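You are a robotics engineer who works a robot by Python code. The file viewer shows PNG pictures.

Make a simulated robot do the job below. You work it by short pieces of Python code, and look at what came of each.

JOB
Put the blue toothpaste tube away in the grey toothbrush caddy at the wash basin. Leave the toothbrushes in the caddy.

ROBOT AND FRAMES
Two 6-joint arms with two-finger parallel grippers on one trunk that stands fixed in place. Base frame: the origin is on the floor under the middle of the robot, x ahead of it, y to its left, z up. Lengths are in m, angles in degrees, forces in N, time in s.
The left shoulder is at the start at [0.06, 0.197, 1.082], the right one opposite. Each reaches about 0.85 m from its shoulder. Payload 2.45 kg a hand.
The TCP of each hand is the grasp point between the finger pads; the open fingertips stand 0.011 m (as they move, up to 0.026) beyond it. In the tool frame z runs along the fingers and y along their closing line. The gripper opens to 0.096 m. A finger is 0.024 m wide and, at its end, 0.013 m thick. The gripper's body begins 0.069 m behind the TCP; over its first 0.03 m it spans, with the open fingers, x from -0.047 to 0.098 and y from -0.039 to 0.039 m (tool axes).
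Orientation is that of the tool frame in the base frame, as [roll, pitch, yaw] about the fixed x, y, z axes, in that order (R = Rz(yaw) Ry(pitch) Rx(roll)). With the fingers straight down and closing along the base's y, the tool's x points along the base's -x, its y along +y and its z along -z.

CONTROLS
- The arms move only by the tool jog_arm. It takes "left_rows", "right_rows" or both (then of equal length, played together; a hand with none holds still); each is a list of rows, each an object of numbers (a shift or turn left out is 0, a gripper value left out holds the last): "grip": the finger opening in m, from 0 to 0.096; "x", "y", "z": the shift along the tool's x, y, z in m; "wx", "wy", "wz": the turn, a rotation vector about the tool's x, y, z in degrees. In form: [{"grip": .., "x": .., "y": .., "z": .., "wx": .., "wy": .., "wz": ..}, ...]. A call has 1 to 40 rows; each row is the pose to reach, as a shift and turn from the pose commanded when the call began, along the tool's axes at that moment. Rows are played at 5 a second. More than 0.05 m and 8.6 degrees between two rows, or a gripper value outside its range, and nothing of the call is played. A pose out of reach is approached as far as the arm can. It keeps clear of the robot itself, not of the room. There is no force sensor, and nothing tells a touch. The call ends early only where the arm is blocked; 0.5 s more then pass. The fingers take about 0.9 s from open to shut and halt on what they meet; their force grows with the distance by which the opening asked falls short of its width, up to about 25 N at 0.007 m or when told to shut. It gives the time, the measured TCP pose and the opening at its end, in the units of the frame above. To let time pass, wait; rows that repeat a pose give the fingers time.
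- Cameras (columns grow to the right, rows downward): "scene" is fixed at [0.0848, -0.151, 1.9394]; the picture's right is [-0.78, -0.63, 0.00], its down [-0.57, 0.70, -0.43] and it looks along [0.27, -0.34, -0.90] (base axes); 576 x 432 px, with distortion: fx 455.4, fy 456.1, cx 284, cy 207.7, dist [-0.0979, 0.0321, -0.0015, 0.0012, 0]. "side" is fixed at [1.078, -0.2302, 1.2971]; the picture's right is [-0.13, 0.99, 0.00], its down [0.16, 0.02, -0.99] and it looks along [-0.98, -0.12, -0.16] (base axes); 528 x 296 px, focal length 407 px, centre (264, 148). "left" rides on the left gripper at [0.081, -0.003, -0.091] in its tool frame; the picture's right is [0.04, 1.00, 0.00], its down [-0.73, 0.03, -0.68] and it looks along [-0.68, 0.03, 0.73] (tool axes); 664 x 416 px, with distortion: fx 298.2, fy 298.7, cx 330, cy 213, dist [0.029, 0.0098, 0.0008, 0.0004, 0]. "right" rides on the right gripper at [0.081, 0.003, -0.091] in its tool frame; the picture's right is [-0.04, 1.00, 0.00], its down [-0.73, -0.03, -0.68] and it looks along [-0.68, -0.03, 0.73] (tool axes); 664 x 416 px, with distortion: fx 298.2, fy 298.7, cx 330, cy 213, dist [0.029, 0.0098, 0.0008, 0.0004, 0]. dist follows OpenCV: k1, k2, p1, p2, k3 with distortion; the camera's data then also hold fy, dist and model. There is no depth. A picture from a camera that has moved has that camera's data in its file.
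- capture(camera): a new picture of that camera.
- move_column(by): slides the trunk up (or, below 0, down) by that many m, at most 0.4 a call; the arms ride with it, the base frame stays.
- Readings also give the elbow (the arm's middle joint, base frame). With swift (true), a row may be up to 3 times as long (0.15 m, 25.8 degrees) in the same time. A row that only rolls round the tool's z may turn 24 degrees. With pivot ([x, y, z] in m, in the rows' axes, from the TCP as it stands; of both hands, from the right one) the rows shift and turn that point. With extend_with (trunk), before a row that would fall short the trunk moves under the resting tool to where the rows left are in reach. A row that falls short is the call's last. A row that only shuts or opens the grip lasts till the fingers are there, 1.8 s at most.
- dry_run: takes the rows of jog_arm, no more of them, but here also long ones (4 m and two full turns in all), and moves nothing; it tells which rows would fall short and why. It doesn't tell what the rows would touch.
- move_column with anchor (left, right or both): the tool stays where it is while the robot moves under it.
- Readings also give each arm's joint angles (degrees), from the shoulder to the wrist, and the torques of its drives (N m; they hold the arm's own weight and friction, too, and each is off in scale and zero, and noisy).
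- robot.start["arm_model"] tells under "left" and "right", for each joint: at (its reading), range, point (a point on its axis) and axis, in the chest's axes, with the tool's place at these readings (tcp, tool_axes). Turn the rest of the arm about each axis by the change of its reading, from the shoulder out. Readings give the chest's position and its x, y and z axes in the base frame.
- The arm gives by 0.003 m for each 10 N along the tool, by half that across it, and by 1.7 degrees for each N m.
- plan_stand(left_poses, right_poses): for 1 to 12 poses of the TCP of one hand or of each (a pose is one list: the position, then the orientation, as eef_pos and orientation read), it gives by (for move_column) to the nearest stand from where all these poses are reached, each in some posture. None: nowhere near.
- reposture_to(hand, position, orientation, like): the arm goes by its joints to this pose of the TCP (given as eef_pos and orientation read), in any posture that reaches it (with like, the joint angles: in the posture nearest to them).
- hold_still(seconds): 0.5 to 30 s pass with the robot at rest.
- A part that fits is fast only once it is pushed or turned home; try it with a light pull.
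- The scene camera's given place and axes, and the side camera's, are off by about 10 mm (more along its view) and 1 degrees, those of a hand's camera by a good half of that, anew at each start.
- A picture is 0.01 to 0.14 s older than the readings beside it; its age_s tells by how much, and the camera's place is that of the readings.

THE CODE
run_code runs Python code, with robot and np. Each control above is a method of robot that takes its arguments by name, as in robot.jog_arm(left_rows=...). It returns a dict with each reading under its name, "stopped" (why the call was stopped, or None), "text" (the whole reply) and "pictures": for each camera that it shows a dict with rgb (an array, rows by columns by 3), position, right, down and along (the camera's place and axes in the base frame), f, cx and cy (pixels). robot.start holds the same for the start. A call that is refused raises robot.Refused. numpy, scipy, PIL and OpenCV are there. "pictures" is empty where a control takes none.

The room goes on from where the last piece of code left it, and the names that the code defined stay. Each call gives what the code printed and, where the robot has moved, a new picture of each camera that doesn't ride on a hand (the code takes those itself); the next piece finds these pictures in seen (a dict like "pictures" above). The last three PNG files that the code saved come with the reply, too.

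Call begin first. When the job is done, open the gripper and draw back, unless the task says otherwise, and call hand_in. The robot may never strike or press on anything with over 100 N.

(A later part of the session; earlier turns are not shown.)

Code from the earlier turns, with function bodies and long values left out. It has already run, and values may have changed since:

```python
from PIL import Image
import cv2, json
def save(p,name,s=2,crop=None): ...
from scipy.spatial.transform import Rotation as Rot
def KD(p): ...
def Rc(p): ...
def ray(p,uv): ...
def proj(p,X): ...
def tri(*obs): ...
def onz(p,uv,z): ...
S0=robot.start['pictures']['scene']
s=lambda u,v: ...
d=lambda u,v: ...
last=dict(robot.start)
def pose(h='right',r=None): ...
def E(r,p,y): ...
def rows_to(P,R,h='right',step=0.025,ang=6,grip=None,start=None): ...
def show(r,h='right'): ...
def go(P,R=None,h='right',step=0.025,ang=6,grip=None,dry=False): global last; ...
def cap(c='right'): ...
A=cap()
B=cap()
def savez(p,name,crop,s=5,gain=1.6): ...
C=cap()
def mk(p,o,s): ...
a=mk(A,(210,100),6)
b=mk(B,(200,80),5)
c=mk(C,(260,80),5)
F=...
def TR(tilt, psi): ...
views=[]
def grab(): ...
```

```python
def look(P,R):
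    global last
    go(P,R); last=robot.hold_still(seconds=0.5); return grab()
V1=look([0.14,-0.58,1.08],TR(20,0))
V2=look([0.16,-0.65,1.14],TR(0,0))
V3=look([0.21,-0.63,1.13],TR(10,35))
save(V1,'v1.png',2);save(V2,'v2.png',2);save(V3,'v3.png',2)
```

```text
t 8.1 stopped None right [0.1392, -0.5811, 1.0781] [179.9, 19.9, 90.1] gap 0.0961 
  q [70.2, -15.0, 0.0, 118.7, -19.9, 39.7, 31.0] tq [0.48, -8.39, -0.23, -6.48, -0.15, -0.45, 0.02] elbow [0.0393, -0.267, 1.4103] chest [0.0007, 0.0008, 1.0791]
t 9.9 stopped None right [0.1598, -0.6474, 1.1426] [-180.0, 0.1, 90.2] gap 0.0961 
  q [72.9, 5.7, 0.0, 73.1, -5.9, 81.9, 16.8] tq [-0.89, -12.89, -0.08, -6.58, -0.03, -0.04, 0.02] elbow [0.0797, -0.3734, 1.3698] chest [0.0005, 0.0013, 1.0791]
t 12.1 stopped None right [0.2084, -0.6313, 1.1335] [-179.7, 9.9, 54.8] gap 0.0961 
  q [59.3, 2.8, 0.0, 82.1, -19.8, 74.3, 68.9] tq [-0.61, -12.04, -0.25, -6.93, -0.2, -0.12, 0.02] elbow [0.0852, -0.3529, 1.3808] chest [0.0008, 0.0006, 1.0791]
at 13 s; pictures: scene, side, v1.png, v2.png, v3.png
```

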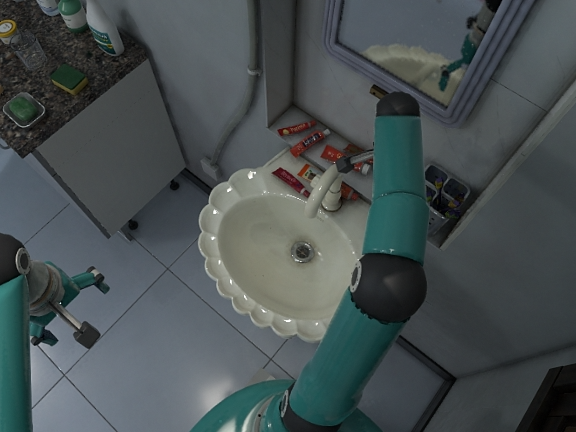

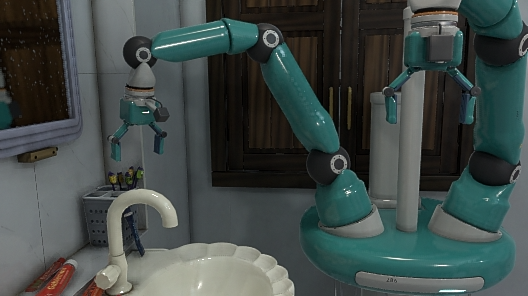

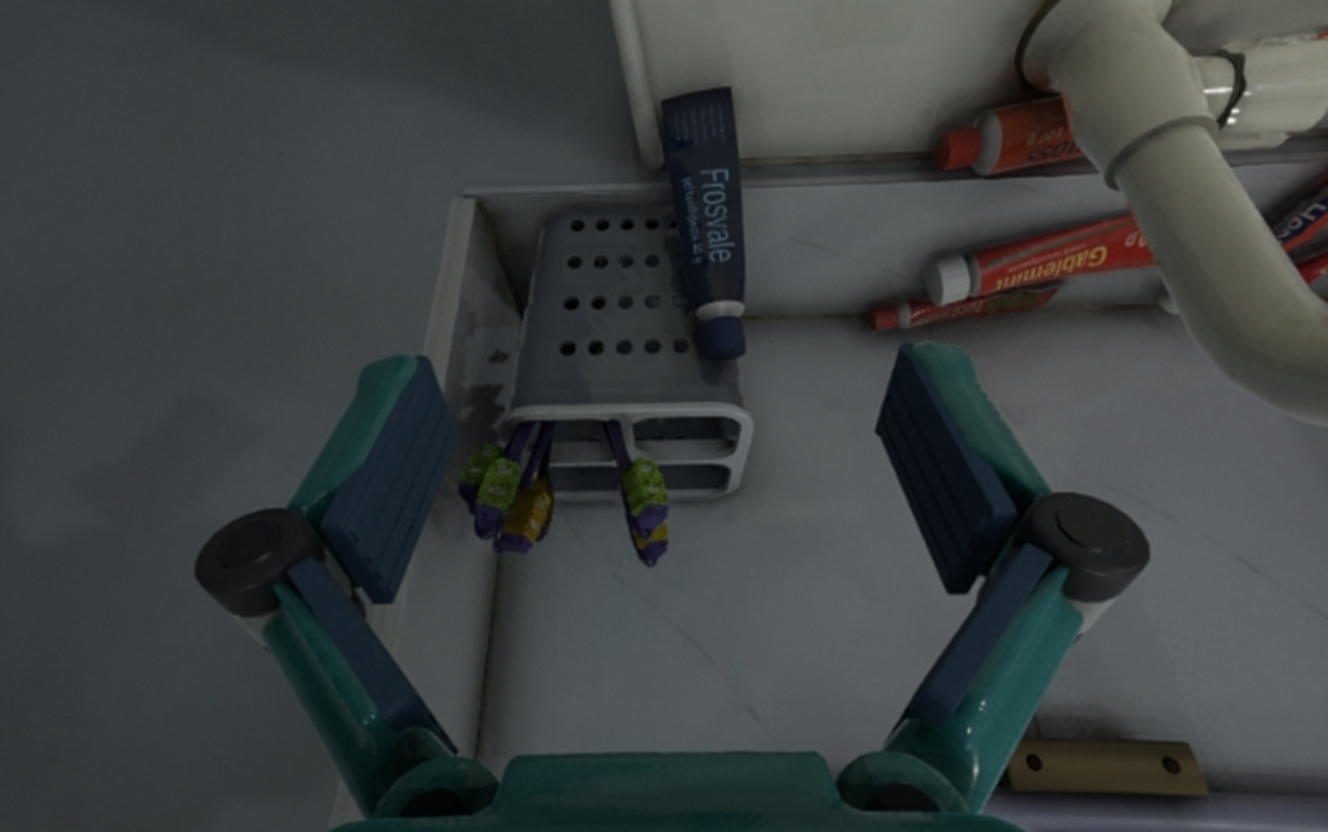

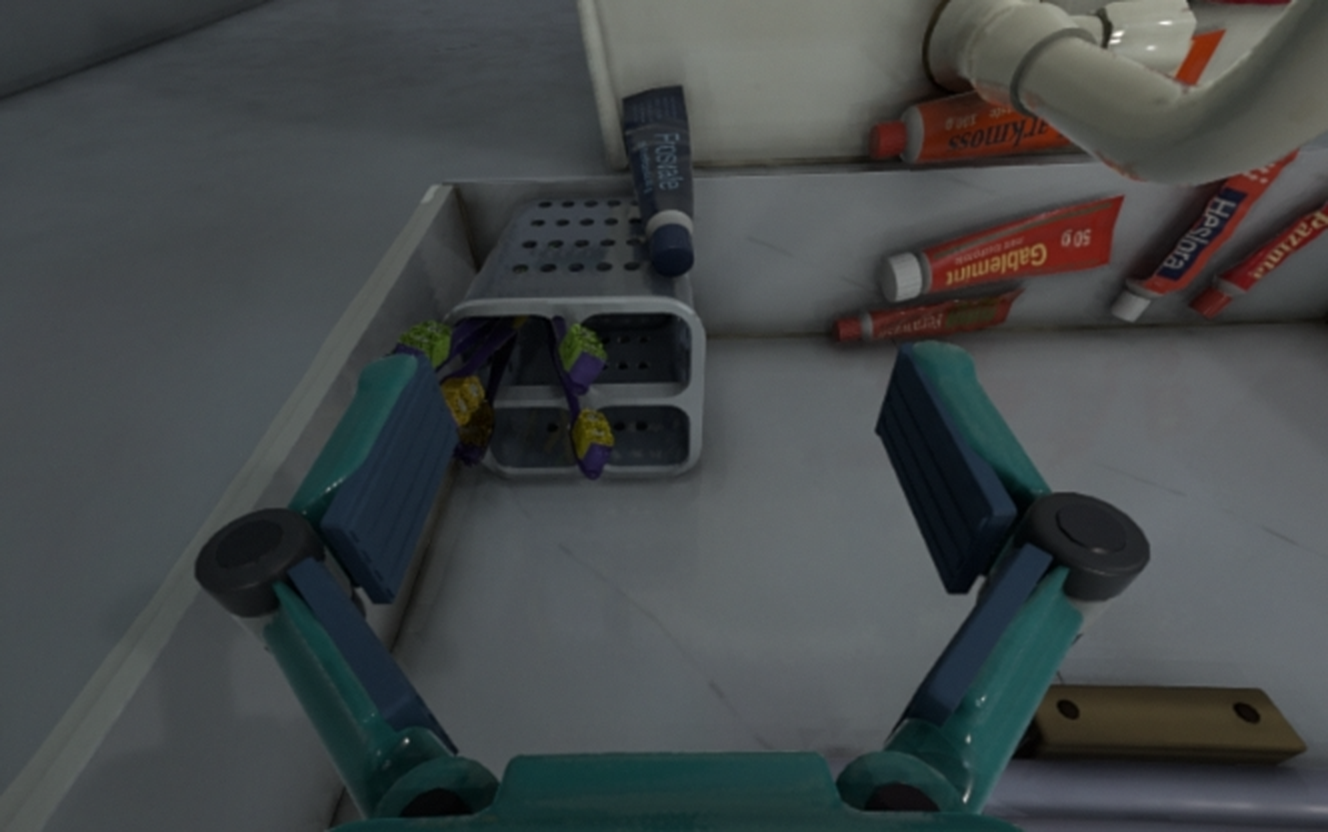

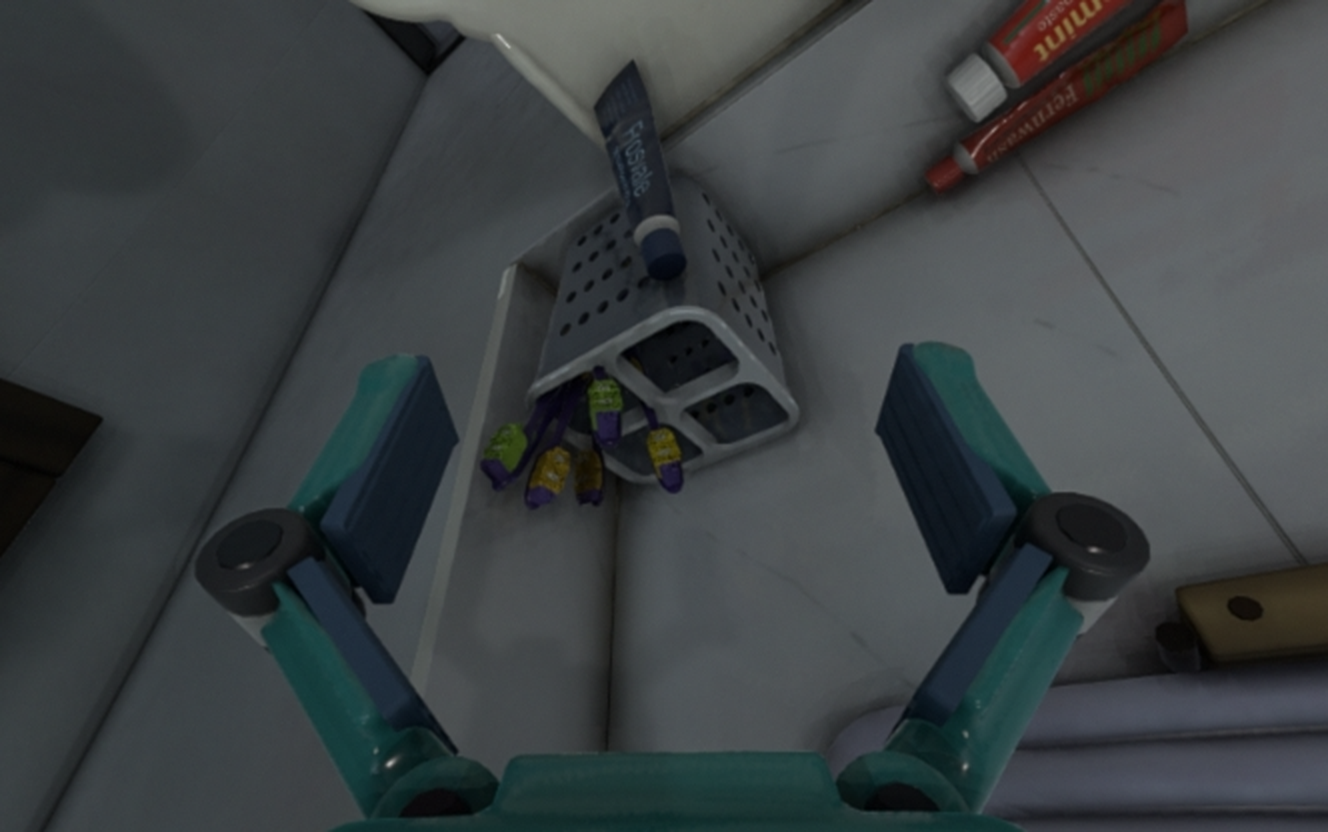

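```python
V4=look([0.21,-0.665,1.13],TR(15,65))
V5=look([0.18,-0.61,1.09],TR(15,20))
V6=look([0.12,-0.60,1.13],TR(5,-25))
save(V4,'v1.png',2);save(V5,'v2.png',2);save(V6,'v3.png',2)
```

```text
t 14.3 stopped None right [0.2089, -0.6652, 1.1283] [-180.0, 15.3, 24.5] gap 0.0961 
  q [58.3, 12.5, 0.0, 68.7, -25.7, 83.9, 99.0] tq [-1.74, -14.73, -0.18, -6.1, -0.54, -0.13, 0.02] elbow [0.1155, -0.3943, 1.3492] chest [0.0008, 0.0008, 1.0791]
t 16.7 stopped None right [0.1802, -0.6088, 1.089] [179.9, 15.1, 70.1] gap 0.0961 
  q [61.8, -4.8, 0.0, 102.9, -24.5, 55.6, 58.2] tq [-0.18, -10.6, -0.22, -6.34, -0.28, -0.29, 0.03] elbow [0.0626, -0.3172, 1.3975] chest [0.0005, 0.0009, 1.0791]
t 19.3 stopped None right [0.1194, -0.6009, 1.1289] [179.8, 5.0, 115.1] gap 0.0961 
  q [79.6, -7.4, 0.0, 94.6, -2.1, 68.4, -14.8] tq [-0.01, -10.34, -0.32, -6.55, -0.03, -0.09, -0.01] elbow [0.0597, -0.3064, 1.4022] chest [0.0008, 0.0009, 1.0791]
at 20 s; pictures: scene, side, v1.png, v2.png, v3.png
```

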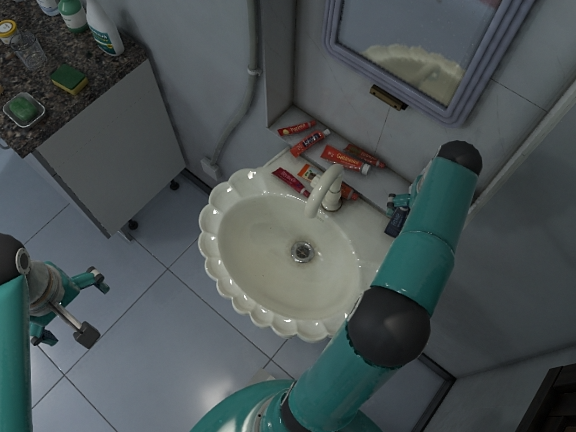

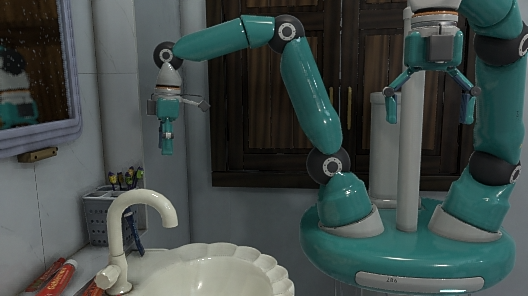

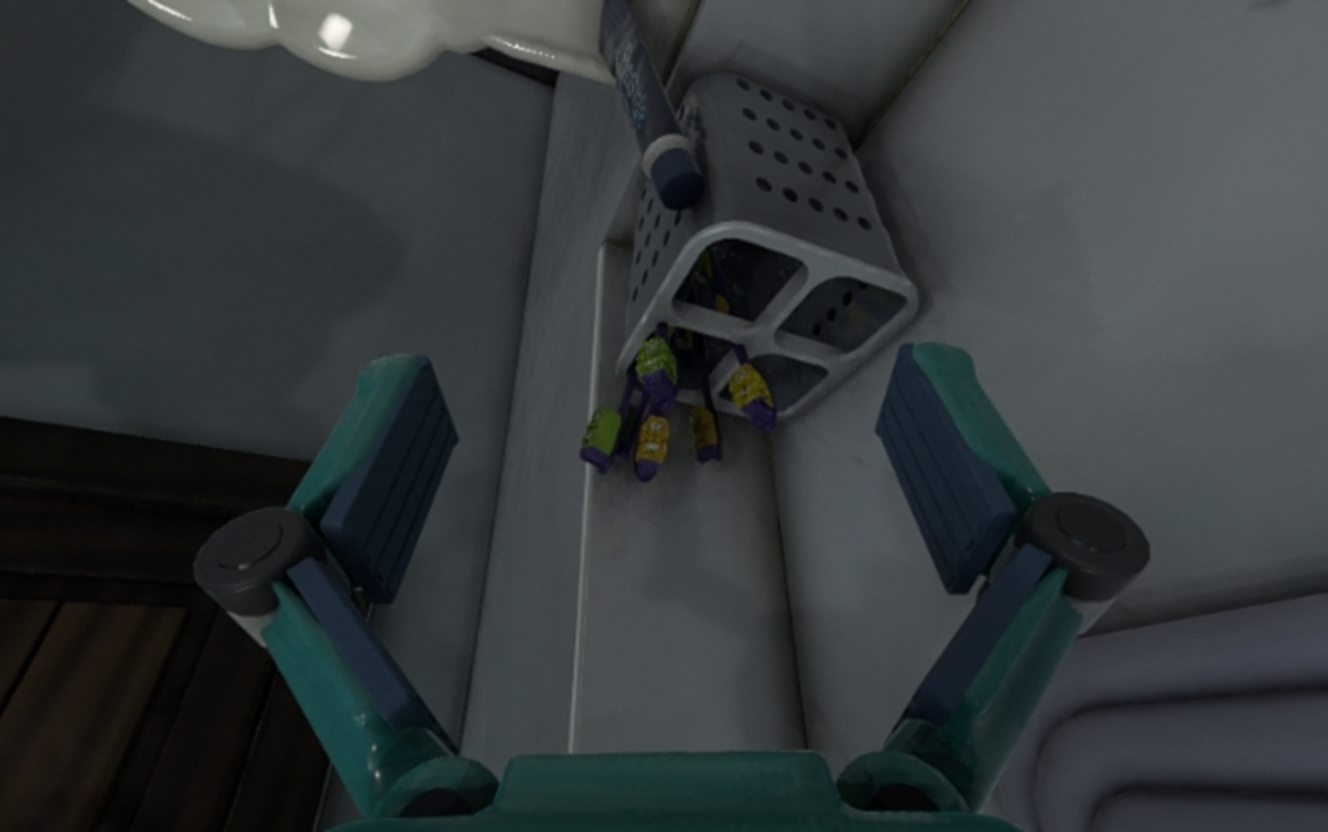

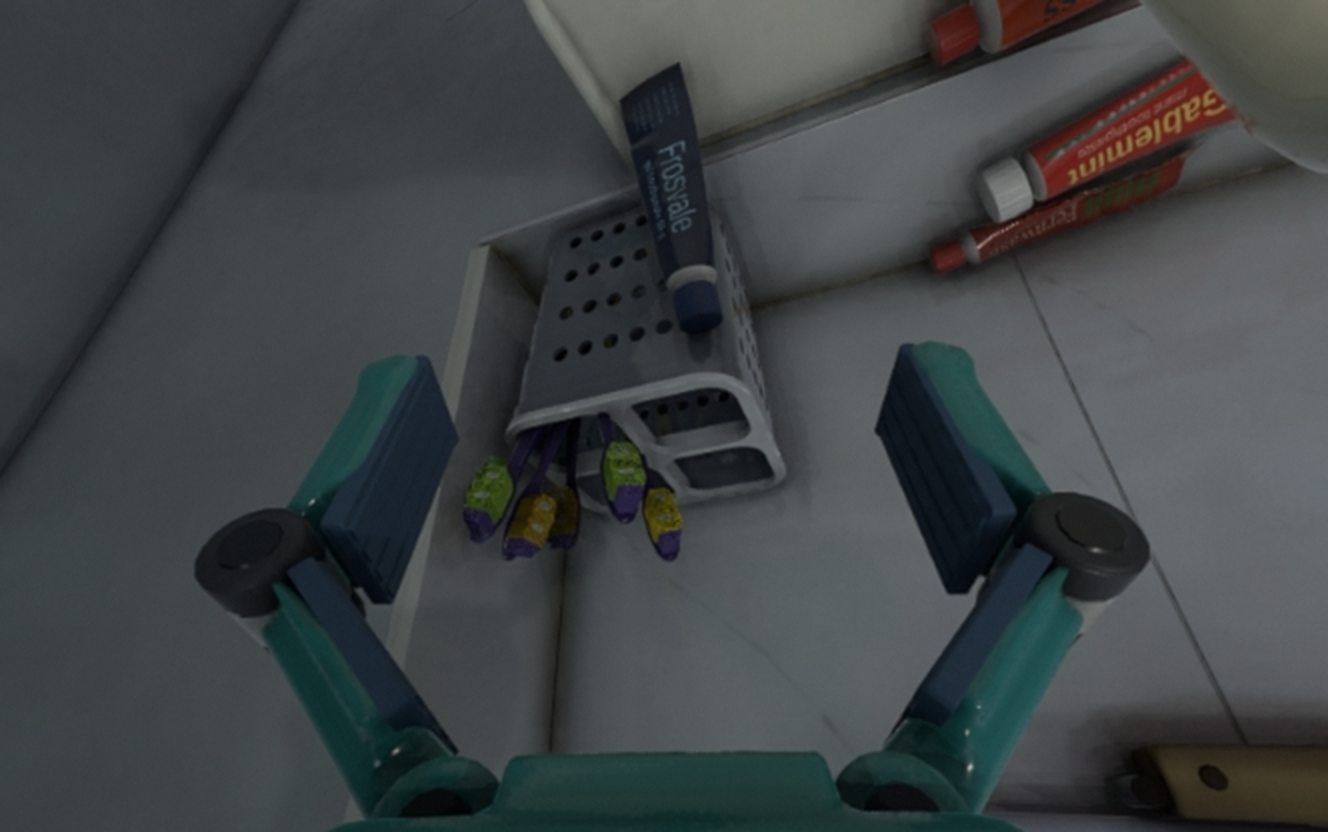

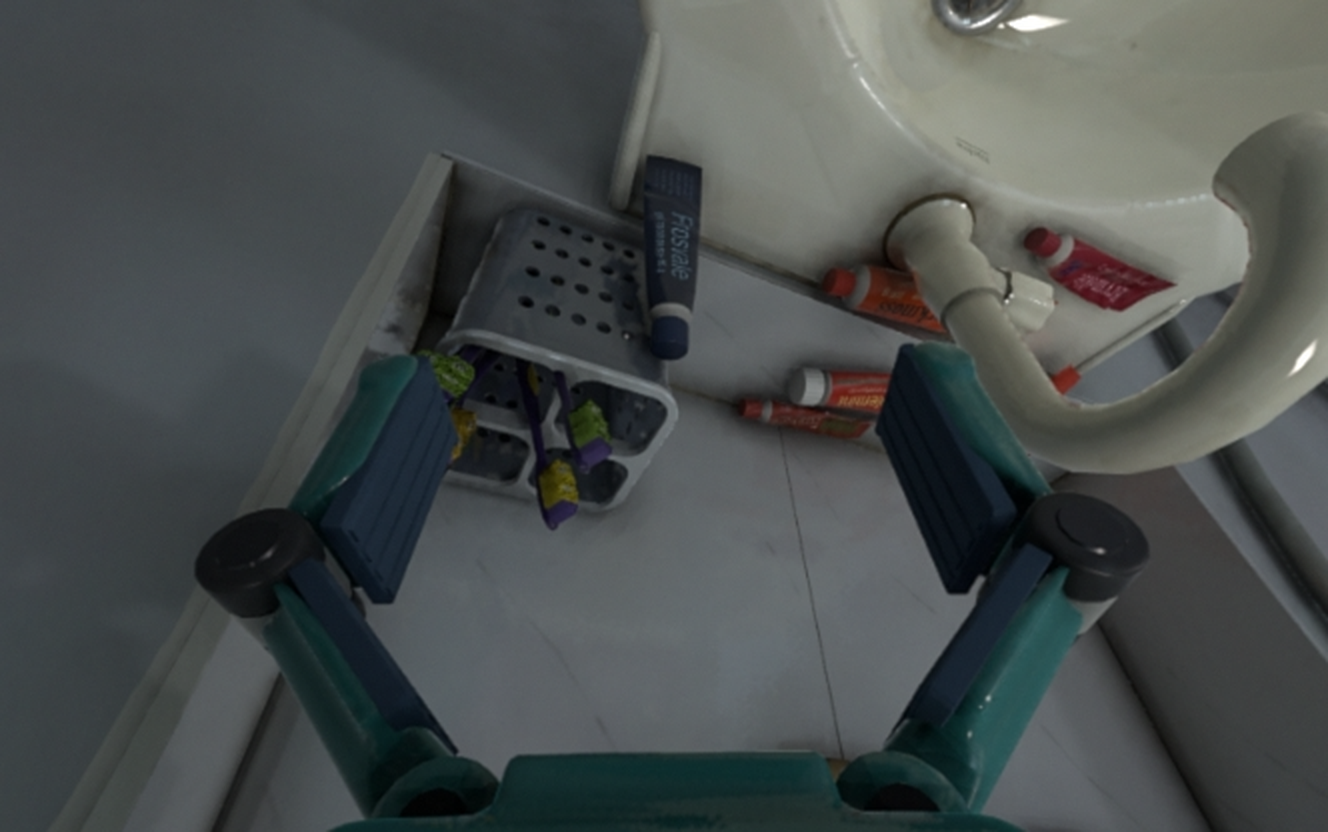

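```python
from scipy.optimize import least_squares
from scipy.sparse import lil_matrix
# nominal hand-eye from the views
Tn=np.mean([v['tR'].inv().apply(np.array(v['position'])-v['tp']) for v in views],0)
Rn=Rot.from_matrix([v['tR'].inv().as_matrix()@Rc(v) for v in views]).mean()
print(Tn,Rn.as_matrix(),np.std([v['tR'].inv().apply(np.array(v['position'])-v['tp']) for v in views],0))
ALL=[A,B,C]+views[1:]
for v in ALL:
    v['R0']=Rot.from_matrix(Rc(v))*Rn.inv(); v['p0']=np.array(v['position'])-v['R0'].apply(Tn)
mask=np.full((832,1328),255,np.uint8)
cv2.fillPoly(mask,[np.array([(350,345),(440,345),(470,440),(400,610),(510,745),(840,745),(930,600),(865,430),(895,335),(985,335),(1060,480),(1160,520),(1150,600),(1030,832),(320,832),(185,570),(280,495)])],0)
cv2.fillPoly(mask,[np.array([(450,345),(480,440),(410,610),(515,735),(835,735),(920,600),(855,430),(885,335)])],255)
sift=cv2.SIFT_create(4000,contrastThreshold=0.015)
FE=[]
for v in ALL:
    g=cv2.cvtColor(v['rgb'],cv2.COLOR_RGB2GRAY); g=cv2.resize(g,None,fx=2,fy=2,interpolation=cv2.INTER_CUBIC); g=cv2.GaussianBlur(g,(0,0),1.0)
    g=np.clip(g*(110/g.mean()),0,255).astype(np.uint8)
    k,dsc=sift.detectAndCompute(g,mask); FE.append((np.array([((x.pt[0]-0.25+.5)/2-.5,(x.pt[1]-0.25+.5)/2-.5) for x in k]),dsc))
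par={}
def find(x):
    while par.setdefault(x,x)!=x: x=par[x]
    return x
bf=cv2.BFMatcher()
for i in range(len(ALL)):
    for j in range(i+1,len(ALL)):
        for m,n in bf.knnMatch(FE[i][1],FE[j][1],k=2):
            if m.distance<0.75*n.distance:
                X,e=tri((ALL[i],FE[i][0][m.queryIdx]),(ALL[j],FE[j][0][m.trainIdx]))
                if max(e)<0.004 and -0.1<X[0]<0.7 and -0.85<X[1]<-0.4 and 0.7<X[2]<1.3: par[find((i,m.queryIdx))]=find((j,m.trainIdx))
tr={}
for x in list(par): tr.setdefault(find(x),[]).append(x)
tracks=[]
for t in tr.values():
    if len(t)>=3 and len({i for i,_ in t})==len(t):
        ob=[(i,FE[i][0][k]) for i,k in t]; X,e=tri(*[(ALL[i],uv) for i,uv in ob])
        if max(e)<0.006: tracks.append((X,ob))
print(len(tracks),np.bincount([i for _,ob in tracks for i,_ in ob]))
```

```text
[ 0.0816  0.0033 -0.0914] [[-0.0401 -0.7335 -0.6785]
 [ 0.9992 -0.0293 -0.0274]
 [ 0.0002 -0.679   0.7341]] [0.0006 0.0007 0.001 ]
199 [ 93 143 132  61 115  39   9  60  73]
at 20 s; pictures: none, as the robot has not moved
```

```python
Tn=np.array([0.081,0.003,-0.091])
for v in ALL: v['p0']=np.array(v['position'])-v['R0'].apply(Tn)
# manual tracks (2x picture coordinates); views: A,B,C,V1..V6 = 0..8
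def m2(u,v): return np.array([(u+.5)/2-.5,(v+.5)/2-.5])
man={'crimpR':{3:(731,87),4:(682,85),5:(633,60),7:(679,62),8:(702,168)},
'crimpL':{3:(662,100),4:(623,98),5:(594,107),7:(620,101),8:(646,155)},
'h11':{3:(568,348),4:(520,269),5:(566,331),7:(561,355),8:(526,302),6:(635,296)},
'ledge':{0:(489,297),1:(419,269),3:(465,191),4:(441,181),7:(479,244),8:(443,151)},
}
tr2=list(tracks)
for k,o in man.items():
    ob=[(i,m2(*uv)) for i,uv in o.items()]; X,e=tri(*[(ALL[i],uv) for i,uv in ob]); print(k,X,e); tr2.append((X,ob))
def BA(tr2,ALL):
    nv=len(ALL); K,D=KD(A)
    vi=np.array([i for _,ob in tr2 for i,_ in ob]); pi=np.array([j for j,(_,ob) in enumerate(tr2) for _ in ob]); uv=np.array([u for _,ob in tr2 for _,u in ob],float)
    nn=cv2.undistortPoints(uv[:,None,:],K,D)[:,0]
    P0=np.array([v['p0'] for v in ALL]); R0=Rot.concatenate([v['R0'] for v in ALL])
    def cams(x):
        dv=x[6:6+6*nv].reshape(nv,6); Rt=Rot.from_rotvec(dv[:,3:])*R0
        return P0+dv[:,:3]+Rt.apply(Tn+x[:3]), Rt*Rot.from_rotvec(x[3:6])*Rn
    def res(x):
        pc,Rcam=cams(x); X=x[6+6*nv:].reshape(-1,3)
        Xc=Rcam[vi].inv().apply(X[pi]-pc[vi]); e=(Xc[:,:2]/Xc[:,2:]-nn)*298/0.4
        n=np.linalg.norm(e,axis=1,keepdims=True)+1e-9; e=e*np.sqrt(2*np.log1p(n**2/2))/n
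        dv=x[6:6+6*nv].reshape(nv,6)
        return np.r_[e.ravel(),x[:3]/0.004,x[3:6]/0.009,(dv[:,:3]/0.0006).ravel(),(dv[:,3:]/0.002).ravel()]
    x0=np.r_[np.zeros(6+6*nv),np.array([X for X,_ in tr2]).ravel()]
    s=least_squares(res,x0,x_scale=0.001,max_nfev=40)
    cov=np.linalg.inv(s.jac.T@s.jac)
    print('he',s.x[:3],np.degrees(s.x[3:6]),'sd',np.sqrt(np.diag(cov))[:3],np.degrees(np.sqrt(np.diag(cov))[3:6]),'rms',np.sqrt(np.mean(s.fun[:2*len(vi)]**2))*0.4)
    dv=s.x[6:6+6*nv].reshape(nv,6); print(np.c_[dv[:,:3]*1000,np.degrees(dv[:,3:])].round(2))
    pc,Rcam=cams(s.x); out=[]
    for i,v in enumerate(ALL):
        w=dict(v); M=Rcam[i].as_matrix(); w.update(position=pc[i],right=M[:,0],down=M[:,1],along=M[:,2]); out.append(w)
    return s.x,out
xs,W=BA(tr2,ALL)
for k,o in man.items(): print(k,tri(*[(W[i],m2(*uv)) for i,uv in o.items()]))
```

```text
crimpR [ 0.1729 -0.6555  0.8606] [0.0006, 0.0012, 0.0004, 0.0013, 0.0015]
crimpL [ 0.1397 -0.6612  0.8597] [0.0006, 0.0015, 0.0008, 0.0017, 0.0015]
h11 [ 0.0937 -0.6998  0.978 ] [0.0004, 0.0006, 0.0008, 0.001, 0.0008, 0.0007]
ledge [ 0.0329 -0.6949  0.8789] [0.003, 0.0014, 0.0014, 0.0007, 0.0021, 0.0009]
he [ 0.003  -0.0023 -0.001 ] [-0.1248 -0.5783 -0.5616] sd [0.0011 0.0011 0.0019] [0.1351 0.1375 0.2252] rms 0.3313643523258625
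[[ 0.2  -0.04 -0.15 -0.01  0.02 -0.08]
 [ 0.   -0.1  -0.34  0.03 -0.02  0.02]
 [ 0.32  0.14  0.89 -0.08 -0.03 -0.02]
 [-0.17 -0.35  0.05 -0.04 -0.01  0.01]
 [-0.5  -0.22 -0.45  0.01  0.04  0.08]
 [-0.62  0.21  0.13 -0.01  0.05  0.  ]
 [ 0.47 -0.22  0.08  0.01 -0.06 -0.01]
 [ 0.05  0.24 -0.5   0.09  0.04  0.09]
 [ 0.26  0.32  0.3   0.   -0.08 -0.07]]
crimpR (array([ 0.1721, -0.6549,  0.8638]), [0.0003, 0.0001, 0.0004, 0.0002, 0.0002])
crimpL (array([ 0.139 , -0.6609,  0.8629]), [0.0004, 0.0004, 0.0001, 0.0005, 0.0005])
h11 (array([ 0.0933, -0.7   ,  0.9795]), [0.0002, 0.0001, 0.0004, 0.0003, 0.0002, 0.0002])
ledge (array([ 0.0331, -0.6964,  0.8814]), [0.0022, 0.0017, 0.0009, 0.0012, 0.0012, 0.0007])
at 20 s; pictures: none, as the robot has not moved
```

```python
Tc=Tn+xs[:3]; Rcal=Rot.from_rotvec(xs[3:6])*Rn
def toolcam(T,R):
    M=R.as_matrix(); w={k:A[k] for k in('f','fy','cx','cy','dist')}; w.update(position=T,right=M[:,0],down=M[:,1],along=M[:,2]); return w
def onplane(p,uv,ax,val):
    o,d=ray(p,uv); return o+d*(val-o[ax])/d[ax]
for nm,tc in (('nom',toolcam(Tn,Rn)),('cal',toolcam(Tc,Rcal))):
    print(nm)
    for l,r_ in (((428,357),(902,346)),((458,438),(876,430)),((322,523),(1013,514)),((389,603),(950,592))):
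        print(onplane(tc,m2(*l),1,-0.048),onplane(tc,m2(*r_),1,0.048))
def ortho(p,z,x0=0.05,x1=0.20,y0=-0.82,y1=-0.67,res=0.0003):
    xs_=np.arange(x0,x1,res); ys=np.arange(y1,y0,-res); X,Y=np.meshgrid(xs_,ys)
    uv=proj(p,np.c_[X.ravel(),Y.ravel(),np.full(X.size,z)]).reshape(*X.shape,2).astype(np.float32)
    return cv2.remap(p['rgb'],uv[...,0],uv[...,1],cv2.INTER_CUBIC)
for z in np.arange(1.000,1.02,0.002):
    ims=[cv2.cvtColor(ortho(W[i],z,0.135,0.18,-0.805,-0.695,0.0005),cv2.COLOR_RGB2GRAY).astype(float) for i in (1,2,4,5,6,7,8)]
    ims=[(i-i.mean())/i.std() for i in ims]; print(round(z,3),np.var(ims,0).mean().round(3))
```

```text
nom
[ 0.0094 -0.048   0.0096] [0.0102 0.048  0.007 ]
[-0.0136 -0.048   0.0094] [-0.0135  0.048   0.008 ]
[ 0.0145 -0.048  -0.0372] [ 0.0151  0.048  -0.0391]
[-0.0107 -0.048  -0.0349] [-0.01    0.048  -0.0355]
cal
[ 0.0129 -0.048   0.0054] [0.0105 0.048  0.0081]
[-0.0099 -0.048   0.0054] [-0.0134  0.048   0.0084]
[ 0.0185 -0.048  -0.0403] [ 0.0158  0.048  -0.0391]
[-0.0064 -0.048  -0.038 ] [-0.0096  0.048  -0.036 ]
1.0 0.46
1.002 0.412
1.004 0.358
1.006 0.299
1.008 0.234
1.01 0.17
1.012 0.114
1.014 0.088
1.016 0.112
1.018 0.178
1.02 0.265
at 20 s; pictures: none, as the robot has not moved
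```

```python
savez(V2,'a.png',(150,160,250,310),7,2.2); savez(V2,'b.png',(425,160,525,310),7,2.2)
import inspect
PADS=(((428,357),(902,346)),((458,438),(876,430)),((322,523),(1013,514)),((389,603),(950,592)))
def padres(x):
    tc=toolcam(Tn+x[:3],Rot.from_rotvec(x[3:6])*Rn); out=[];mid=[]
    for l,r_ in PADS:
        L=onplane(tc,m2(*l),1,-0.048);R_=onplane(tc,m2(*r_),1,0.048); out+=[(L[0]-R_[0])/0.001,(L[2]-R_[2])/0.001]; mid.append((L+R_)/2)
    out+=[(mid[0][0]+mid[1][0])/2/0.0006,((mid[0][2]+mid[1][2])/2-0.0095)/0.0015]
    return np.array(out)
def BA(tr2,ALL):
    nv=len(ALL); K,D=KD(A)
    vi=np.array([i for _,ob in tr2 for i,_ in ob]); pi=np.array([j for j,(_,ob) in enumerate(tr2) for _ in ob]); uv=np.array([u for _,ob in tr2 for _,u in ob],float)
    nn=cv2.undistortPoints(uv[:,None,:],K,D)[:,0]
    P0=np.array([v['p0'] for v in ALL]); R0=Rot.concatenate([v['R0'] for v in ALL]); memo={}
    def cams(x):
        dv=x[6:6+6*nv].reshape(nv,6); Rt=Rot.from_rotvec(dv[:,3:])*R0
        return P0+dv[:,:3]+Rt.apply(Tn+x[:3]), Rt*Rot.from_rotvec(x[3:6])*Rn
    def res(x):
        pc,Rcam=cams(x); X=x[6+6*nv:].reshape(-1,3)
        Xc=Rcam[vi].inv().apply(X[pi]-pc[vi]); e=(Xc[:,:2]/Xc[:,2:]-nn)*298/0.4
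        n=np.linalg.norm(e,axis=1,keepdims=True)+1e-9; e=e*np.sqrt(2*np.log1p(n**2/2))/n
        dv=x[6:6+6*nv].reshape(nv,6); key=x[:6].tobytes()
        if key not in memo: memo[key]=padres(x)
        return np.r_[e.ravel(),x[:3]/0.004,x[3:6]/0.009,(dv[:,:3]/0.0006).ravel(),(dv[:,3:]/0.002).ravel(),memo[key]]
    x0=np.r_[np.zeros(6+6*nv),np.array([X for X,_ in tr2]).ravel()]
    s=least_squares(res,x0,x_scale=0.001,max_nfev=30)
    cov=np.linalg.inv(s.jac.T@s.jac)
    print('he',s.x[:3],np.degrees(s.x[3:6]),'sd',np.sqrt(np.diag(cov))[:3],np.degrees(np.sqrt(np.diag(cov))[3:6]),'rms',np.sqrt(np.mean(s.fun[:2*len(vi)]**2))*0.4,padres(s.x))
    pc,Rcam=cams(s.x); out=[]
    for i,v in enumerate(ALL):
        w=dict(v); M=Rcam[i].as_matrix(); w.update(position=pc[i],right=M[:,0],down=M[:,1],along=M[:,2]); out.append(w)
    return s.x,out
xs,W=BA(tr2,ALL)
Tc=Tn+xs[:3]; Rcal=Rot.from_rotvec(xs[3:6])*Rn; TC=toolcam(Tc,Rcal)
for l,r_ in PADS: print(onplane(TC,m2(*l),1,-0.048),onplane(TC,m2(*r_),1,0.048))
for k,o in man.items(): print(k,tri(*[(W[i],m2(*uv)) for i,uv in o.items()]))
sc=[]
for z in np.arange(1.008,1.02,0.001):
    ims=[cv2.cvtColor(ortho(W[i],z,0.135,0.18,-0.805,-0.695,0.0005),cv2.COLOR_RGB2GRAY).astype(float) for i in (1,2,4,5,6,7,8)]
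    ims=[(i-i.mean())/i.std() for i in ims]; sc.append((np.var(ims,0).mean(),z))
zr=min(sc)[1]; print('rim',zr)
im=np.median([ortho(W[i],zr,res=0.00015).astype(float)/W[i]['rgb'][150:250,260:400].mean()*130 for i in (1,2,4,5,6,7,8)],0).clip(0,255).astype(np.uint8).copy()
for x in np.arange(0.05,0.2,0.01):
    u=int((x-0.05)/0.00015); cv2.line(im,(u,0),(u,1000),(255,255,0),1); cv2.putText(im,'%.2f'%x,(u+2,14),0,0.45,(255,0,0),1)
for y in np.arange(-0.68,-0.82,-0.01):
    v=int((-0.67-y)/0.00015); cv2.line(im,(0,v),(1000,v),(255,255,0),1); cv2.putText(im,'%.2f'%y,(2,v-2),0,0.45,(255,0,0),1)
Image.fromarray(im).save('o.png')
```

```text
he [ 0.003  -0.0014  0.0004] [-0.017  -0.5977 -0.5844] sd [0.0006 0.0004 0.0012] [0.1059 0.1329 0.1833] rms 0.33153112814657915 [ 0.0653  0.1634  0.3927 -0.0395  0.3096  0.4495 -0.1005 -0.3334  0.0591
 -0.9265]
[ 0.0117 -0.048   0.0081] [0.0117 0.048  0.008 ]
[-0.0114 -0.048   0.0081] [-0.0118  0.048   0.0082]
[ 0.0174 -0.048  -0.0382] [ 0.017   0.048  -0.0386]
[-0.008  -0.048  -0.0359] [-0.0079  0.048  -0.0356]
crimpR (array([ 0.1723, -0.6551,  0.8627]), [0.0003, 0.0001, 0.0004, 0.0002, 0.0002])
crimpL (array([ 0.1393, -0.6611,  0.8619]), [0.0004, 0.0004, 0.0001, 0.0005, 0.0005])
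h11 (array([ 0.0938, -0.7002,  0.9786]), [0.0002, 0.0001, 0.0005, 0.0003, 0.0002, 0.0002])
ledge (array([ 0.0334, -0.6966,  0.8805]), [0.0022, 0.0017, 0.0009, 0.0012, 0.0012, 0.0007])
rim 1.0129999999999995
at 20 s; pictures: a.png, b.png, o.png
```

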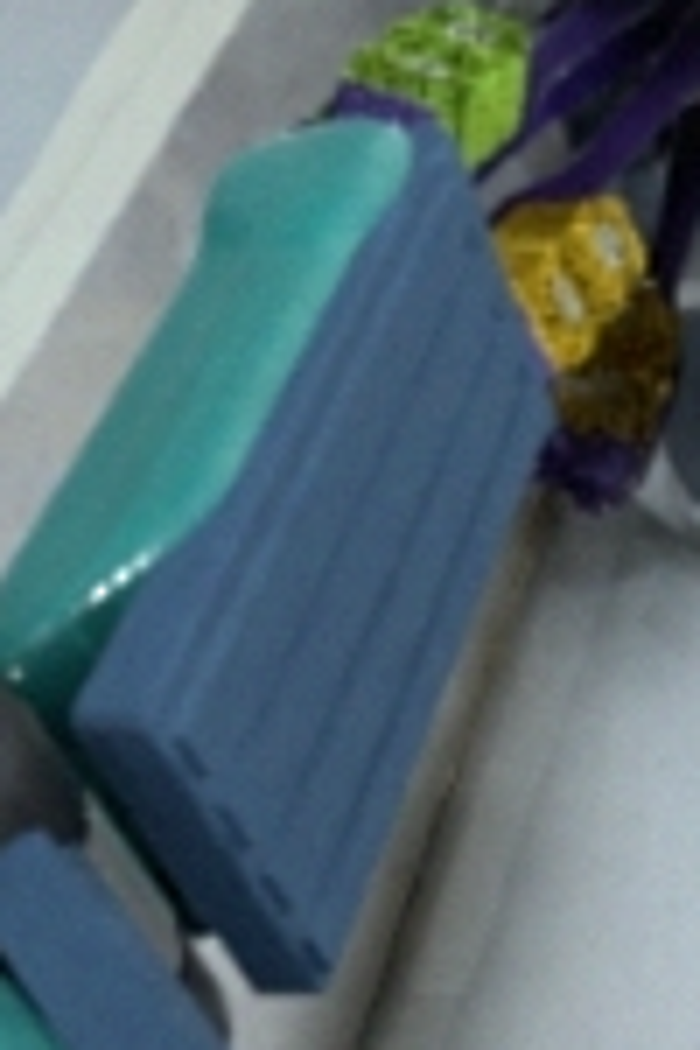

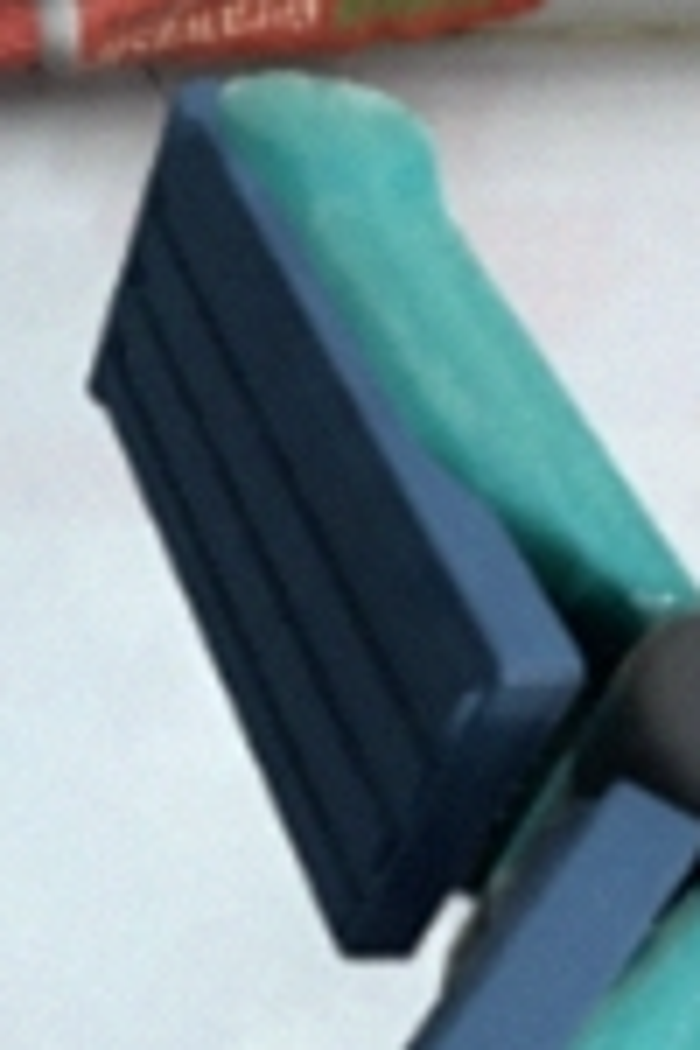

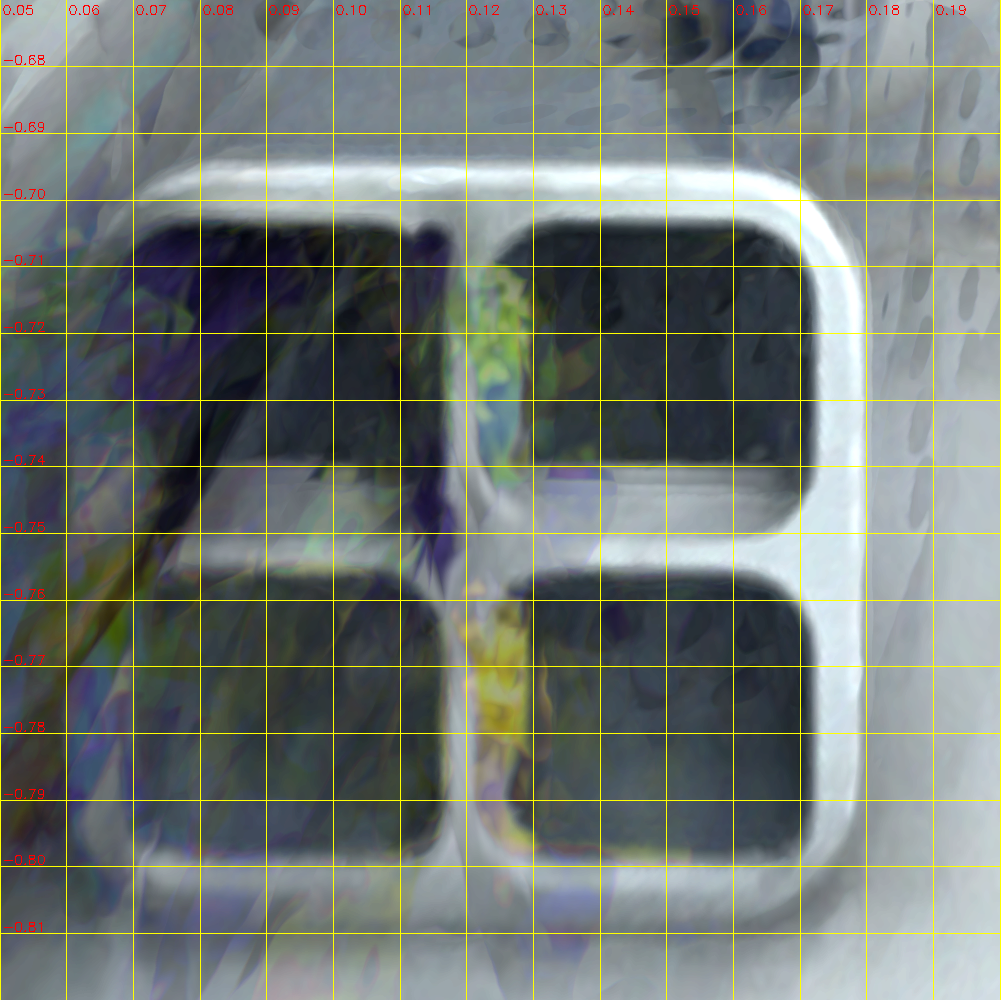

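```python
savez(V4,'a.png',(280,40,420,250),5,2.6); savez(V5,'b.png',(280,100,420,300),5,2.4); savez(V3,'c.png',(270,80,410,260),5,2.4)
```

```text
at 20 s; pictures: a.png, b.png, c.png
```

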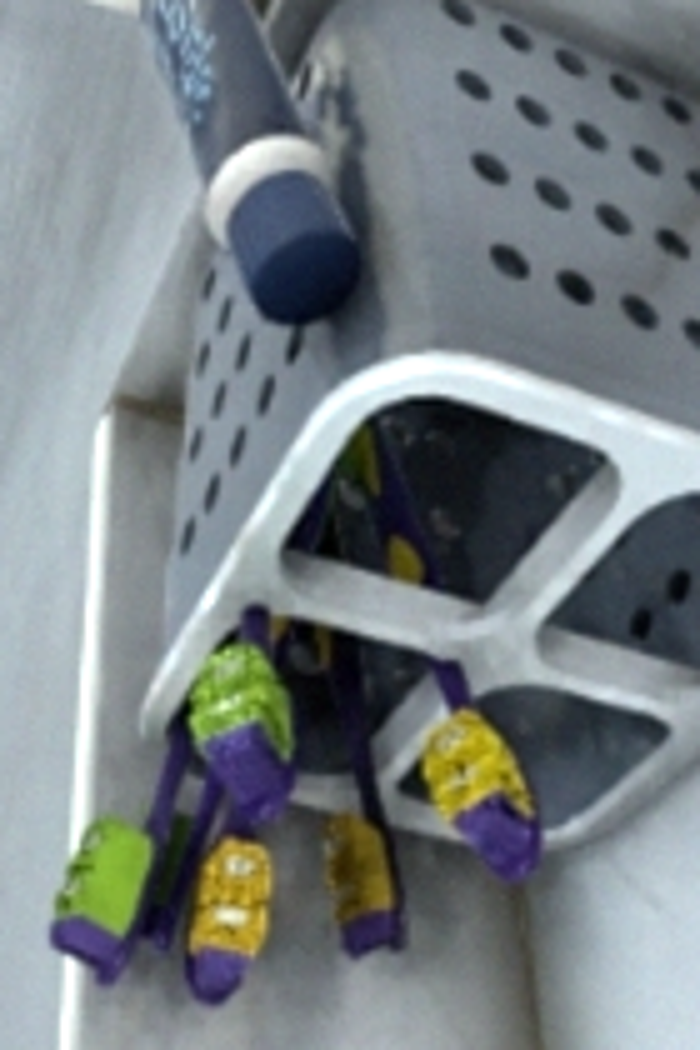

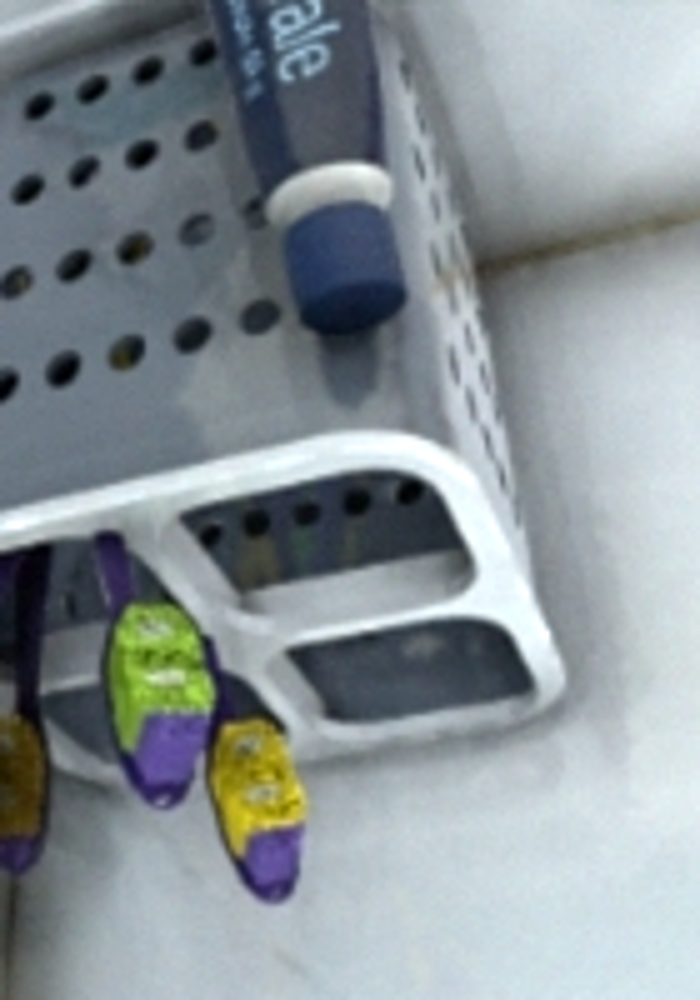

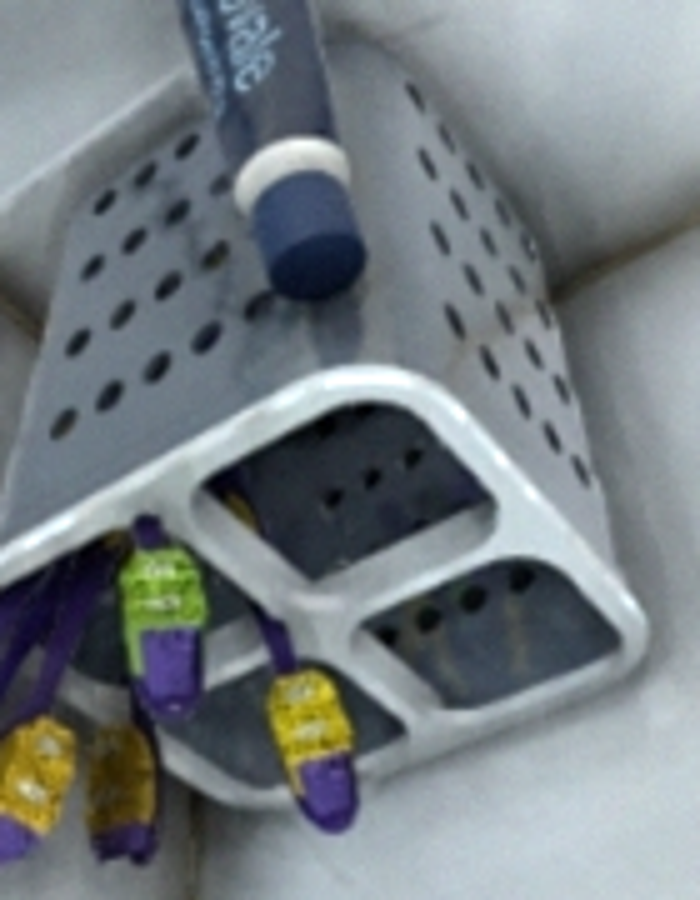

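```python
v4=mk(W[6],(280,40),5);v5=mk(W[7],(280,100),5);v3=mk(W[5],(270,80),5);b=mk(W[1],(200,80),5);c=mk(W[2],(260,80),5)
CT,e=tri(v4(305,276),v5(354,304),v3(317,266),b(538,497),c(565,477)); print('captop',CT,e)
print('capbase',tri(v4(277,215),v5(335,232),v3(298,205)))
print('gtip',tri(v4(258,815),v5(165,802),v3(172,712)))
print('gtuft',tri(v4(238,735),v5(172,715),v3(170,632)))
print('gbase',tri(v4(235,650),v5(155,605),v3(163,550)))
print('ytip',tri(v4(515,878),v5(272,900),v3(335,828)))
print('ytuft',tri(v4(485,803),v5(278,830),v3(327,757)))
print('ybase',tri(v4(462,715),v5(252,722),v3(302,675)))
CR=(np.array([0.1723,-0.6551,0.8627])+np.array([0.1393,-0.6611,0.8619]))/2
ax=CT-CR; L=np.linalg.norm(ax); ax/=L; print('axis',ax,L)
def circ(Cn,axis,r,n=40):
    u=np.cross(axis,[0,1,0.01]);u/=np.linalg.norm(u);w=np.cross(axis,u);t=np.linspace(0,2*np.pi,n)
    return Cn+r*(np.outer(np.cos(t),u)+np.outer(np.sin(t),w))
def overlay(p,curves,crop,s=6,gain=2.2):
    im=Image.fromarray(np.clip(p['rgb'].astype(float)*gain,0,255).astype(np.uint8)).crop(crop); im=np.array(im.resize((im.width*s,im.height*s),Image.BICUBIC))
    for X,col in curves:
        uv=(proj(p,X)-np.array(crop[:2])+.5)*s-.5; cv2.polylines(im,[np.round(uv).astype(np.int32)],False,col,1,cv2.LINE_AA)
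    return im
cv=[(circ(CT,ax,0.0095),(255,0,0)),(circ(CT-ax*0.017,ax,0.0095),(255,255,0)),(circ(CT-ax*0.022,ax,0.0115),(0,255,0))]
ims=[]
for i in (3,5,6,7):
    u,v=proj(W[i],CT-ax*0.01)[0].astype(int); ims.append(overlay(W[i],cv,(u-25,v-35,u+25,v+30),7))
Image.fromarray(np.hstack(ims)).save('o.png')
# mirror bracket & frame
print('bracket hole',tri((W[3],m2(1034,762)),(W[4],m2(1068,709)),(W[5],m2(1245,607)),(W[7],m2(1213,777)),(W[0],m2(869,653))))
for y in (-0.81,-0.79,-0.78): print('mirror side',onplane(W[6],m2(1000,760),1,y),onplane(W[6],m2(1300,597),1,y),onplane(W[0],m2(630,745),1,y),onplane(W[0],m2(750,683),1,y))
print('wall line',tri((W[4],m2(722,337)),(W[0],m2(700,398))), onz(W[4],m2(760,336),0.8805))
```

```text
captop [ 0.1653 -0.6931  0.9874] [0.0005, 0.0002, 0.0003, 0.0003, 0.0002]
capbase (array([ 0.1645, -0.6886,  0.9741]), [0.001, 0.0008, 0.0003])
gtip (array([ 0.1305, -0.6989,  1.0684]), [0.0002, 0.0002, 0.0001])
gtuft (array([ 0.1335, -0.6942,  1.0566]), [0.0002, 0.0004, 0.0003])
gbase (array([ 0.1296, -0.6953,  1.0361]), [0.0002, 0.0004, 0.0004])
ytip (array([ 0.1299, -0.745 ,  1.0686]), [0.0001, 0.0003, 0.0004])
ytuft (array([ 0.134 , -0.7377,  1.0586]), [0.0004, 0.0006, 0.0005])
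ybase (array([ 0.1288, -0.7381,  1.0372]), [0.0007, 0.0006, 0.0008])
axis [ 0.073  -0.2684  0.9605] 0.13028340090620266
bracket hole (array([ 0.2952, -0.778 ,  1.1474]), [0.0003, 0.0001, 0.0005, 0.0002, 0.0003])
mirror side [ 0.1435 -0.81    1.1845] [ 0.2337 -0.81    1.1548] [ 0.1548 -0.81    1.1851] [ 0.2279 -0.81    1.1507]
mirror side [ 0.1608 -0.79    1.1855] [ 0.2415 -0.79    1.159 ] [ 0.1563 -0.79    1.1918] [ 0.2255 -0.79    1.1593]
mirror side [ 0.1695 -0.78    1.186 ] [ 0.2453 -0.78    1.1611] [ 0.157  -0.78    1.1952] [ 0.2243 -0.78    1.1636]
wall line (array([ 0.208 , -0.8316,  0.8527]), [0.0049, 0.0049]) [ 0.2272 -0.8097  0.8805]
at 20 s; pictures: o.png
```

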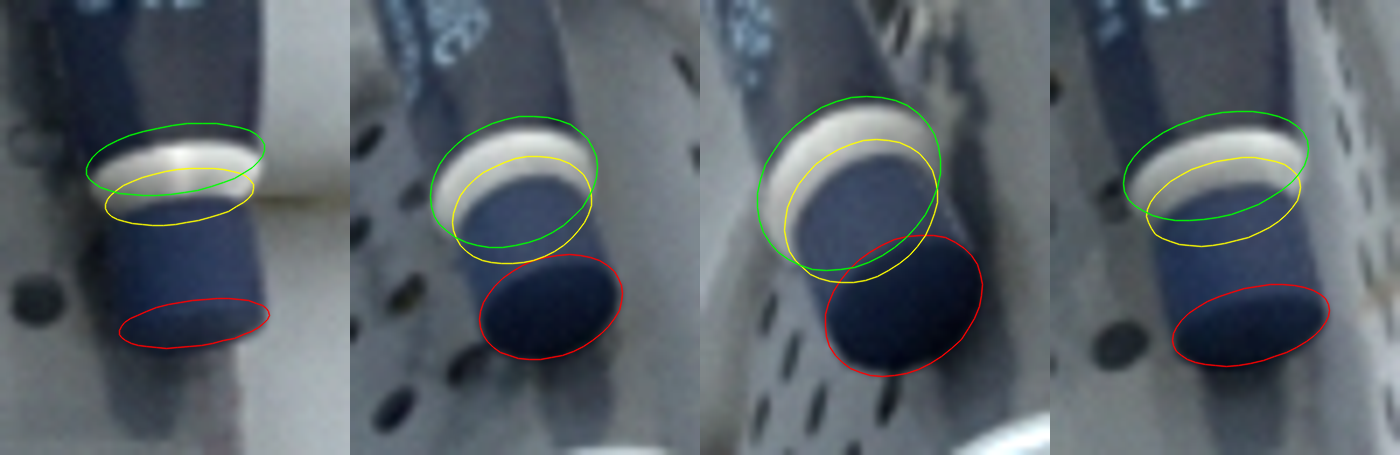

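```python
def graspR(a,psi,theta):
    c_=np.array([np.cos(np.radians(psi)),-np.sin(np.radians(psi)),0]); ey=c_-(c_@a)*a; ey/=np.linalg.norm(ey); n=np.cross(a,ey)
    ct,st=np.cos(np.radians(theta)),np.sin(np.radians(theta))
    return Rot.from_matrix(np.c_[ct*n-st*a,ey,-(ct*a+st*n)])
RG=graspR(ax,15,34); print(RG.as_euler('xyz',degrees=True),RG.as_matrix())
PS=CT+RG.apply([0.005,0,-0.10])+np.array([0,0.02,0]); print(PS)
go([0.16,-0.60,1.11],RG)
go(PS,RG)
def grip(g,n=3):
    global last
    last=robot.jog_arm(right_rows=[{'grip':g}]*n); show(last)
grip(0.036); G36=grab()
grip(0.018); G18=grab()
savez(G36,'a.png',(230,90,430,330),4,2.0); savez(G18,'b.png',(230,90,430,330),4,2.0)
```

```text
[-171.7107   19.6258   79.7671] [[ 0.1673  0.9652 -0.2009]
 [ 0.9269 -0.2234 -0.3015]
 [-0.3359 -0.1358 -0.9321]]
[ 0.1862 -0.6383  1.079 ]
t 21.7 stopped None right [0.1612, -0.6023, 1.1103] [-171.7, 19.9, 79.7] gap 0.0961 
  q [58.3, -7.9, 0.0, 104.7, -34.3, 60.3, 56.8] tq [-0.01, -10.0, -0.36, -6.09, -0.44, -0.29, -0.01] elbow [0.0554, -0.3028, 1.4005] chest [0.0006, 0.0008, 1.0791]
t 22.9 stopped None right [0.1857, -0.6376, 1.0768] [-171.7, 19.7, 79.9] gap 0.0961 
  q [58.8, 1.0, 0.0, 99.1, -35.2, 57.3, 58.4] tq [-0.86, -12.04, -0.37, -6.04, -0.58, -0.26, 0.09] elbow [0.082, -0.344, 1.384] chest [0.0005, 0.001, 1.0791]
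t 24.3 stopped None right [0.1856, -0.638, 1.0771] [-171.7, 19.7, 79.9] gap 0.0366 
  q [58.8, 0.9, 0.0, 99.1, -35.2, 57.3, 58.4] tq [-0.74, -11.52, -0.34, -6.39, -0.5, -0.18, 0.04] elbow [0.082, -0.344, 1.384] chest [0.0007, 0.0007, 1.0791]
t 25.5 stopped None right [0.1851, -0.6365, 1.0767] [-171.7, 19.7, 79.9] gap 0.0183 
  q [58.9, 0.9, 0.0, 99.2, -35.2, 57.2, 58.3] tq [-0.83, -11.52, -0.24, -6.43, -0.53, -0.16, 0.05] elbow [0.0824, -0.3435, 1.3858] chest [0.0007, 0.0008, 1.0791]
at 26 s; pictures: scene, side, a.png, b.png
```

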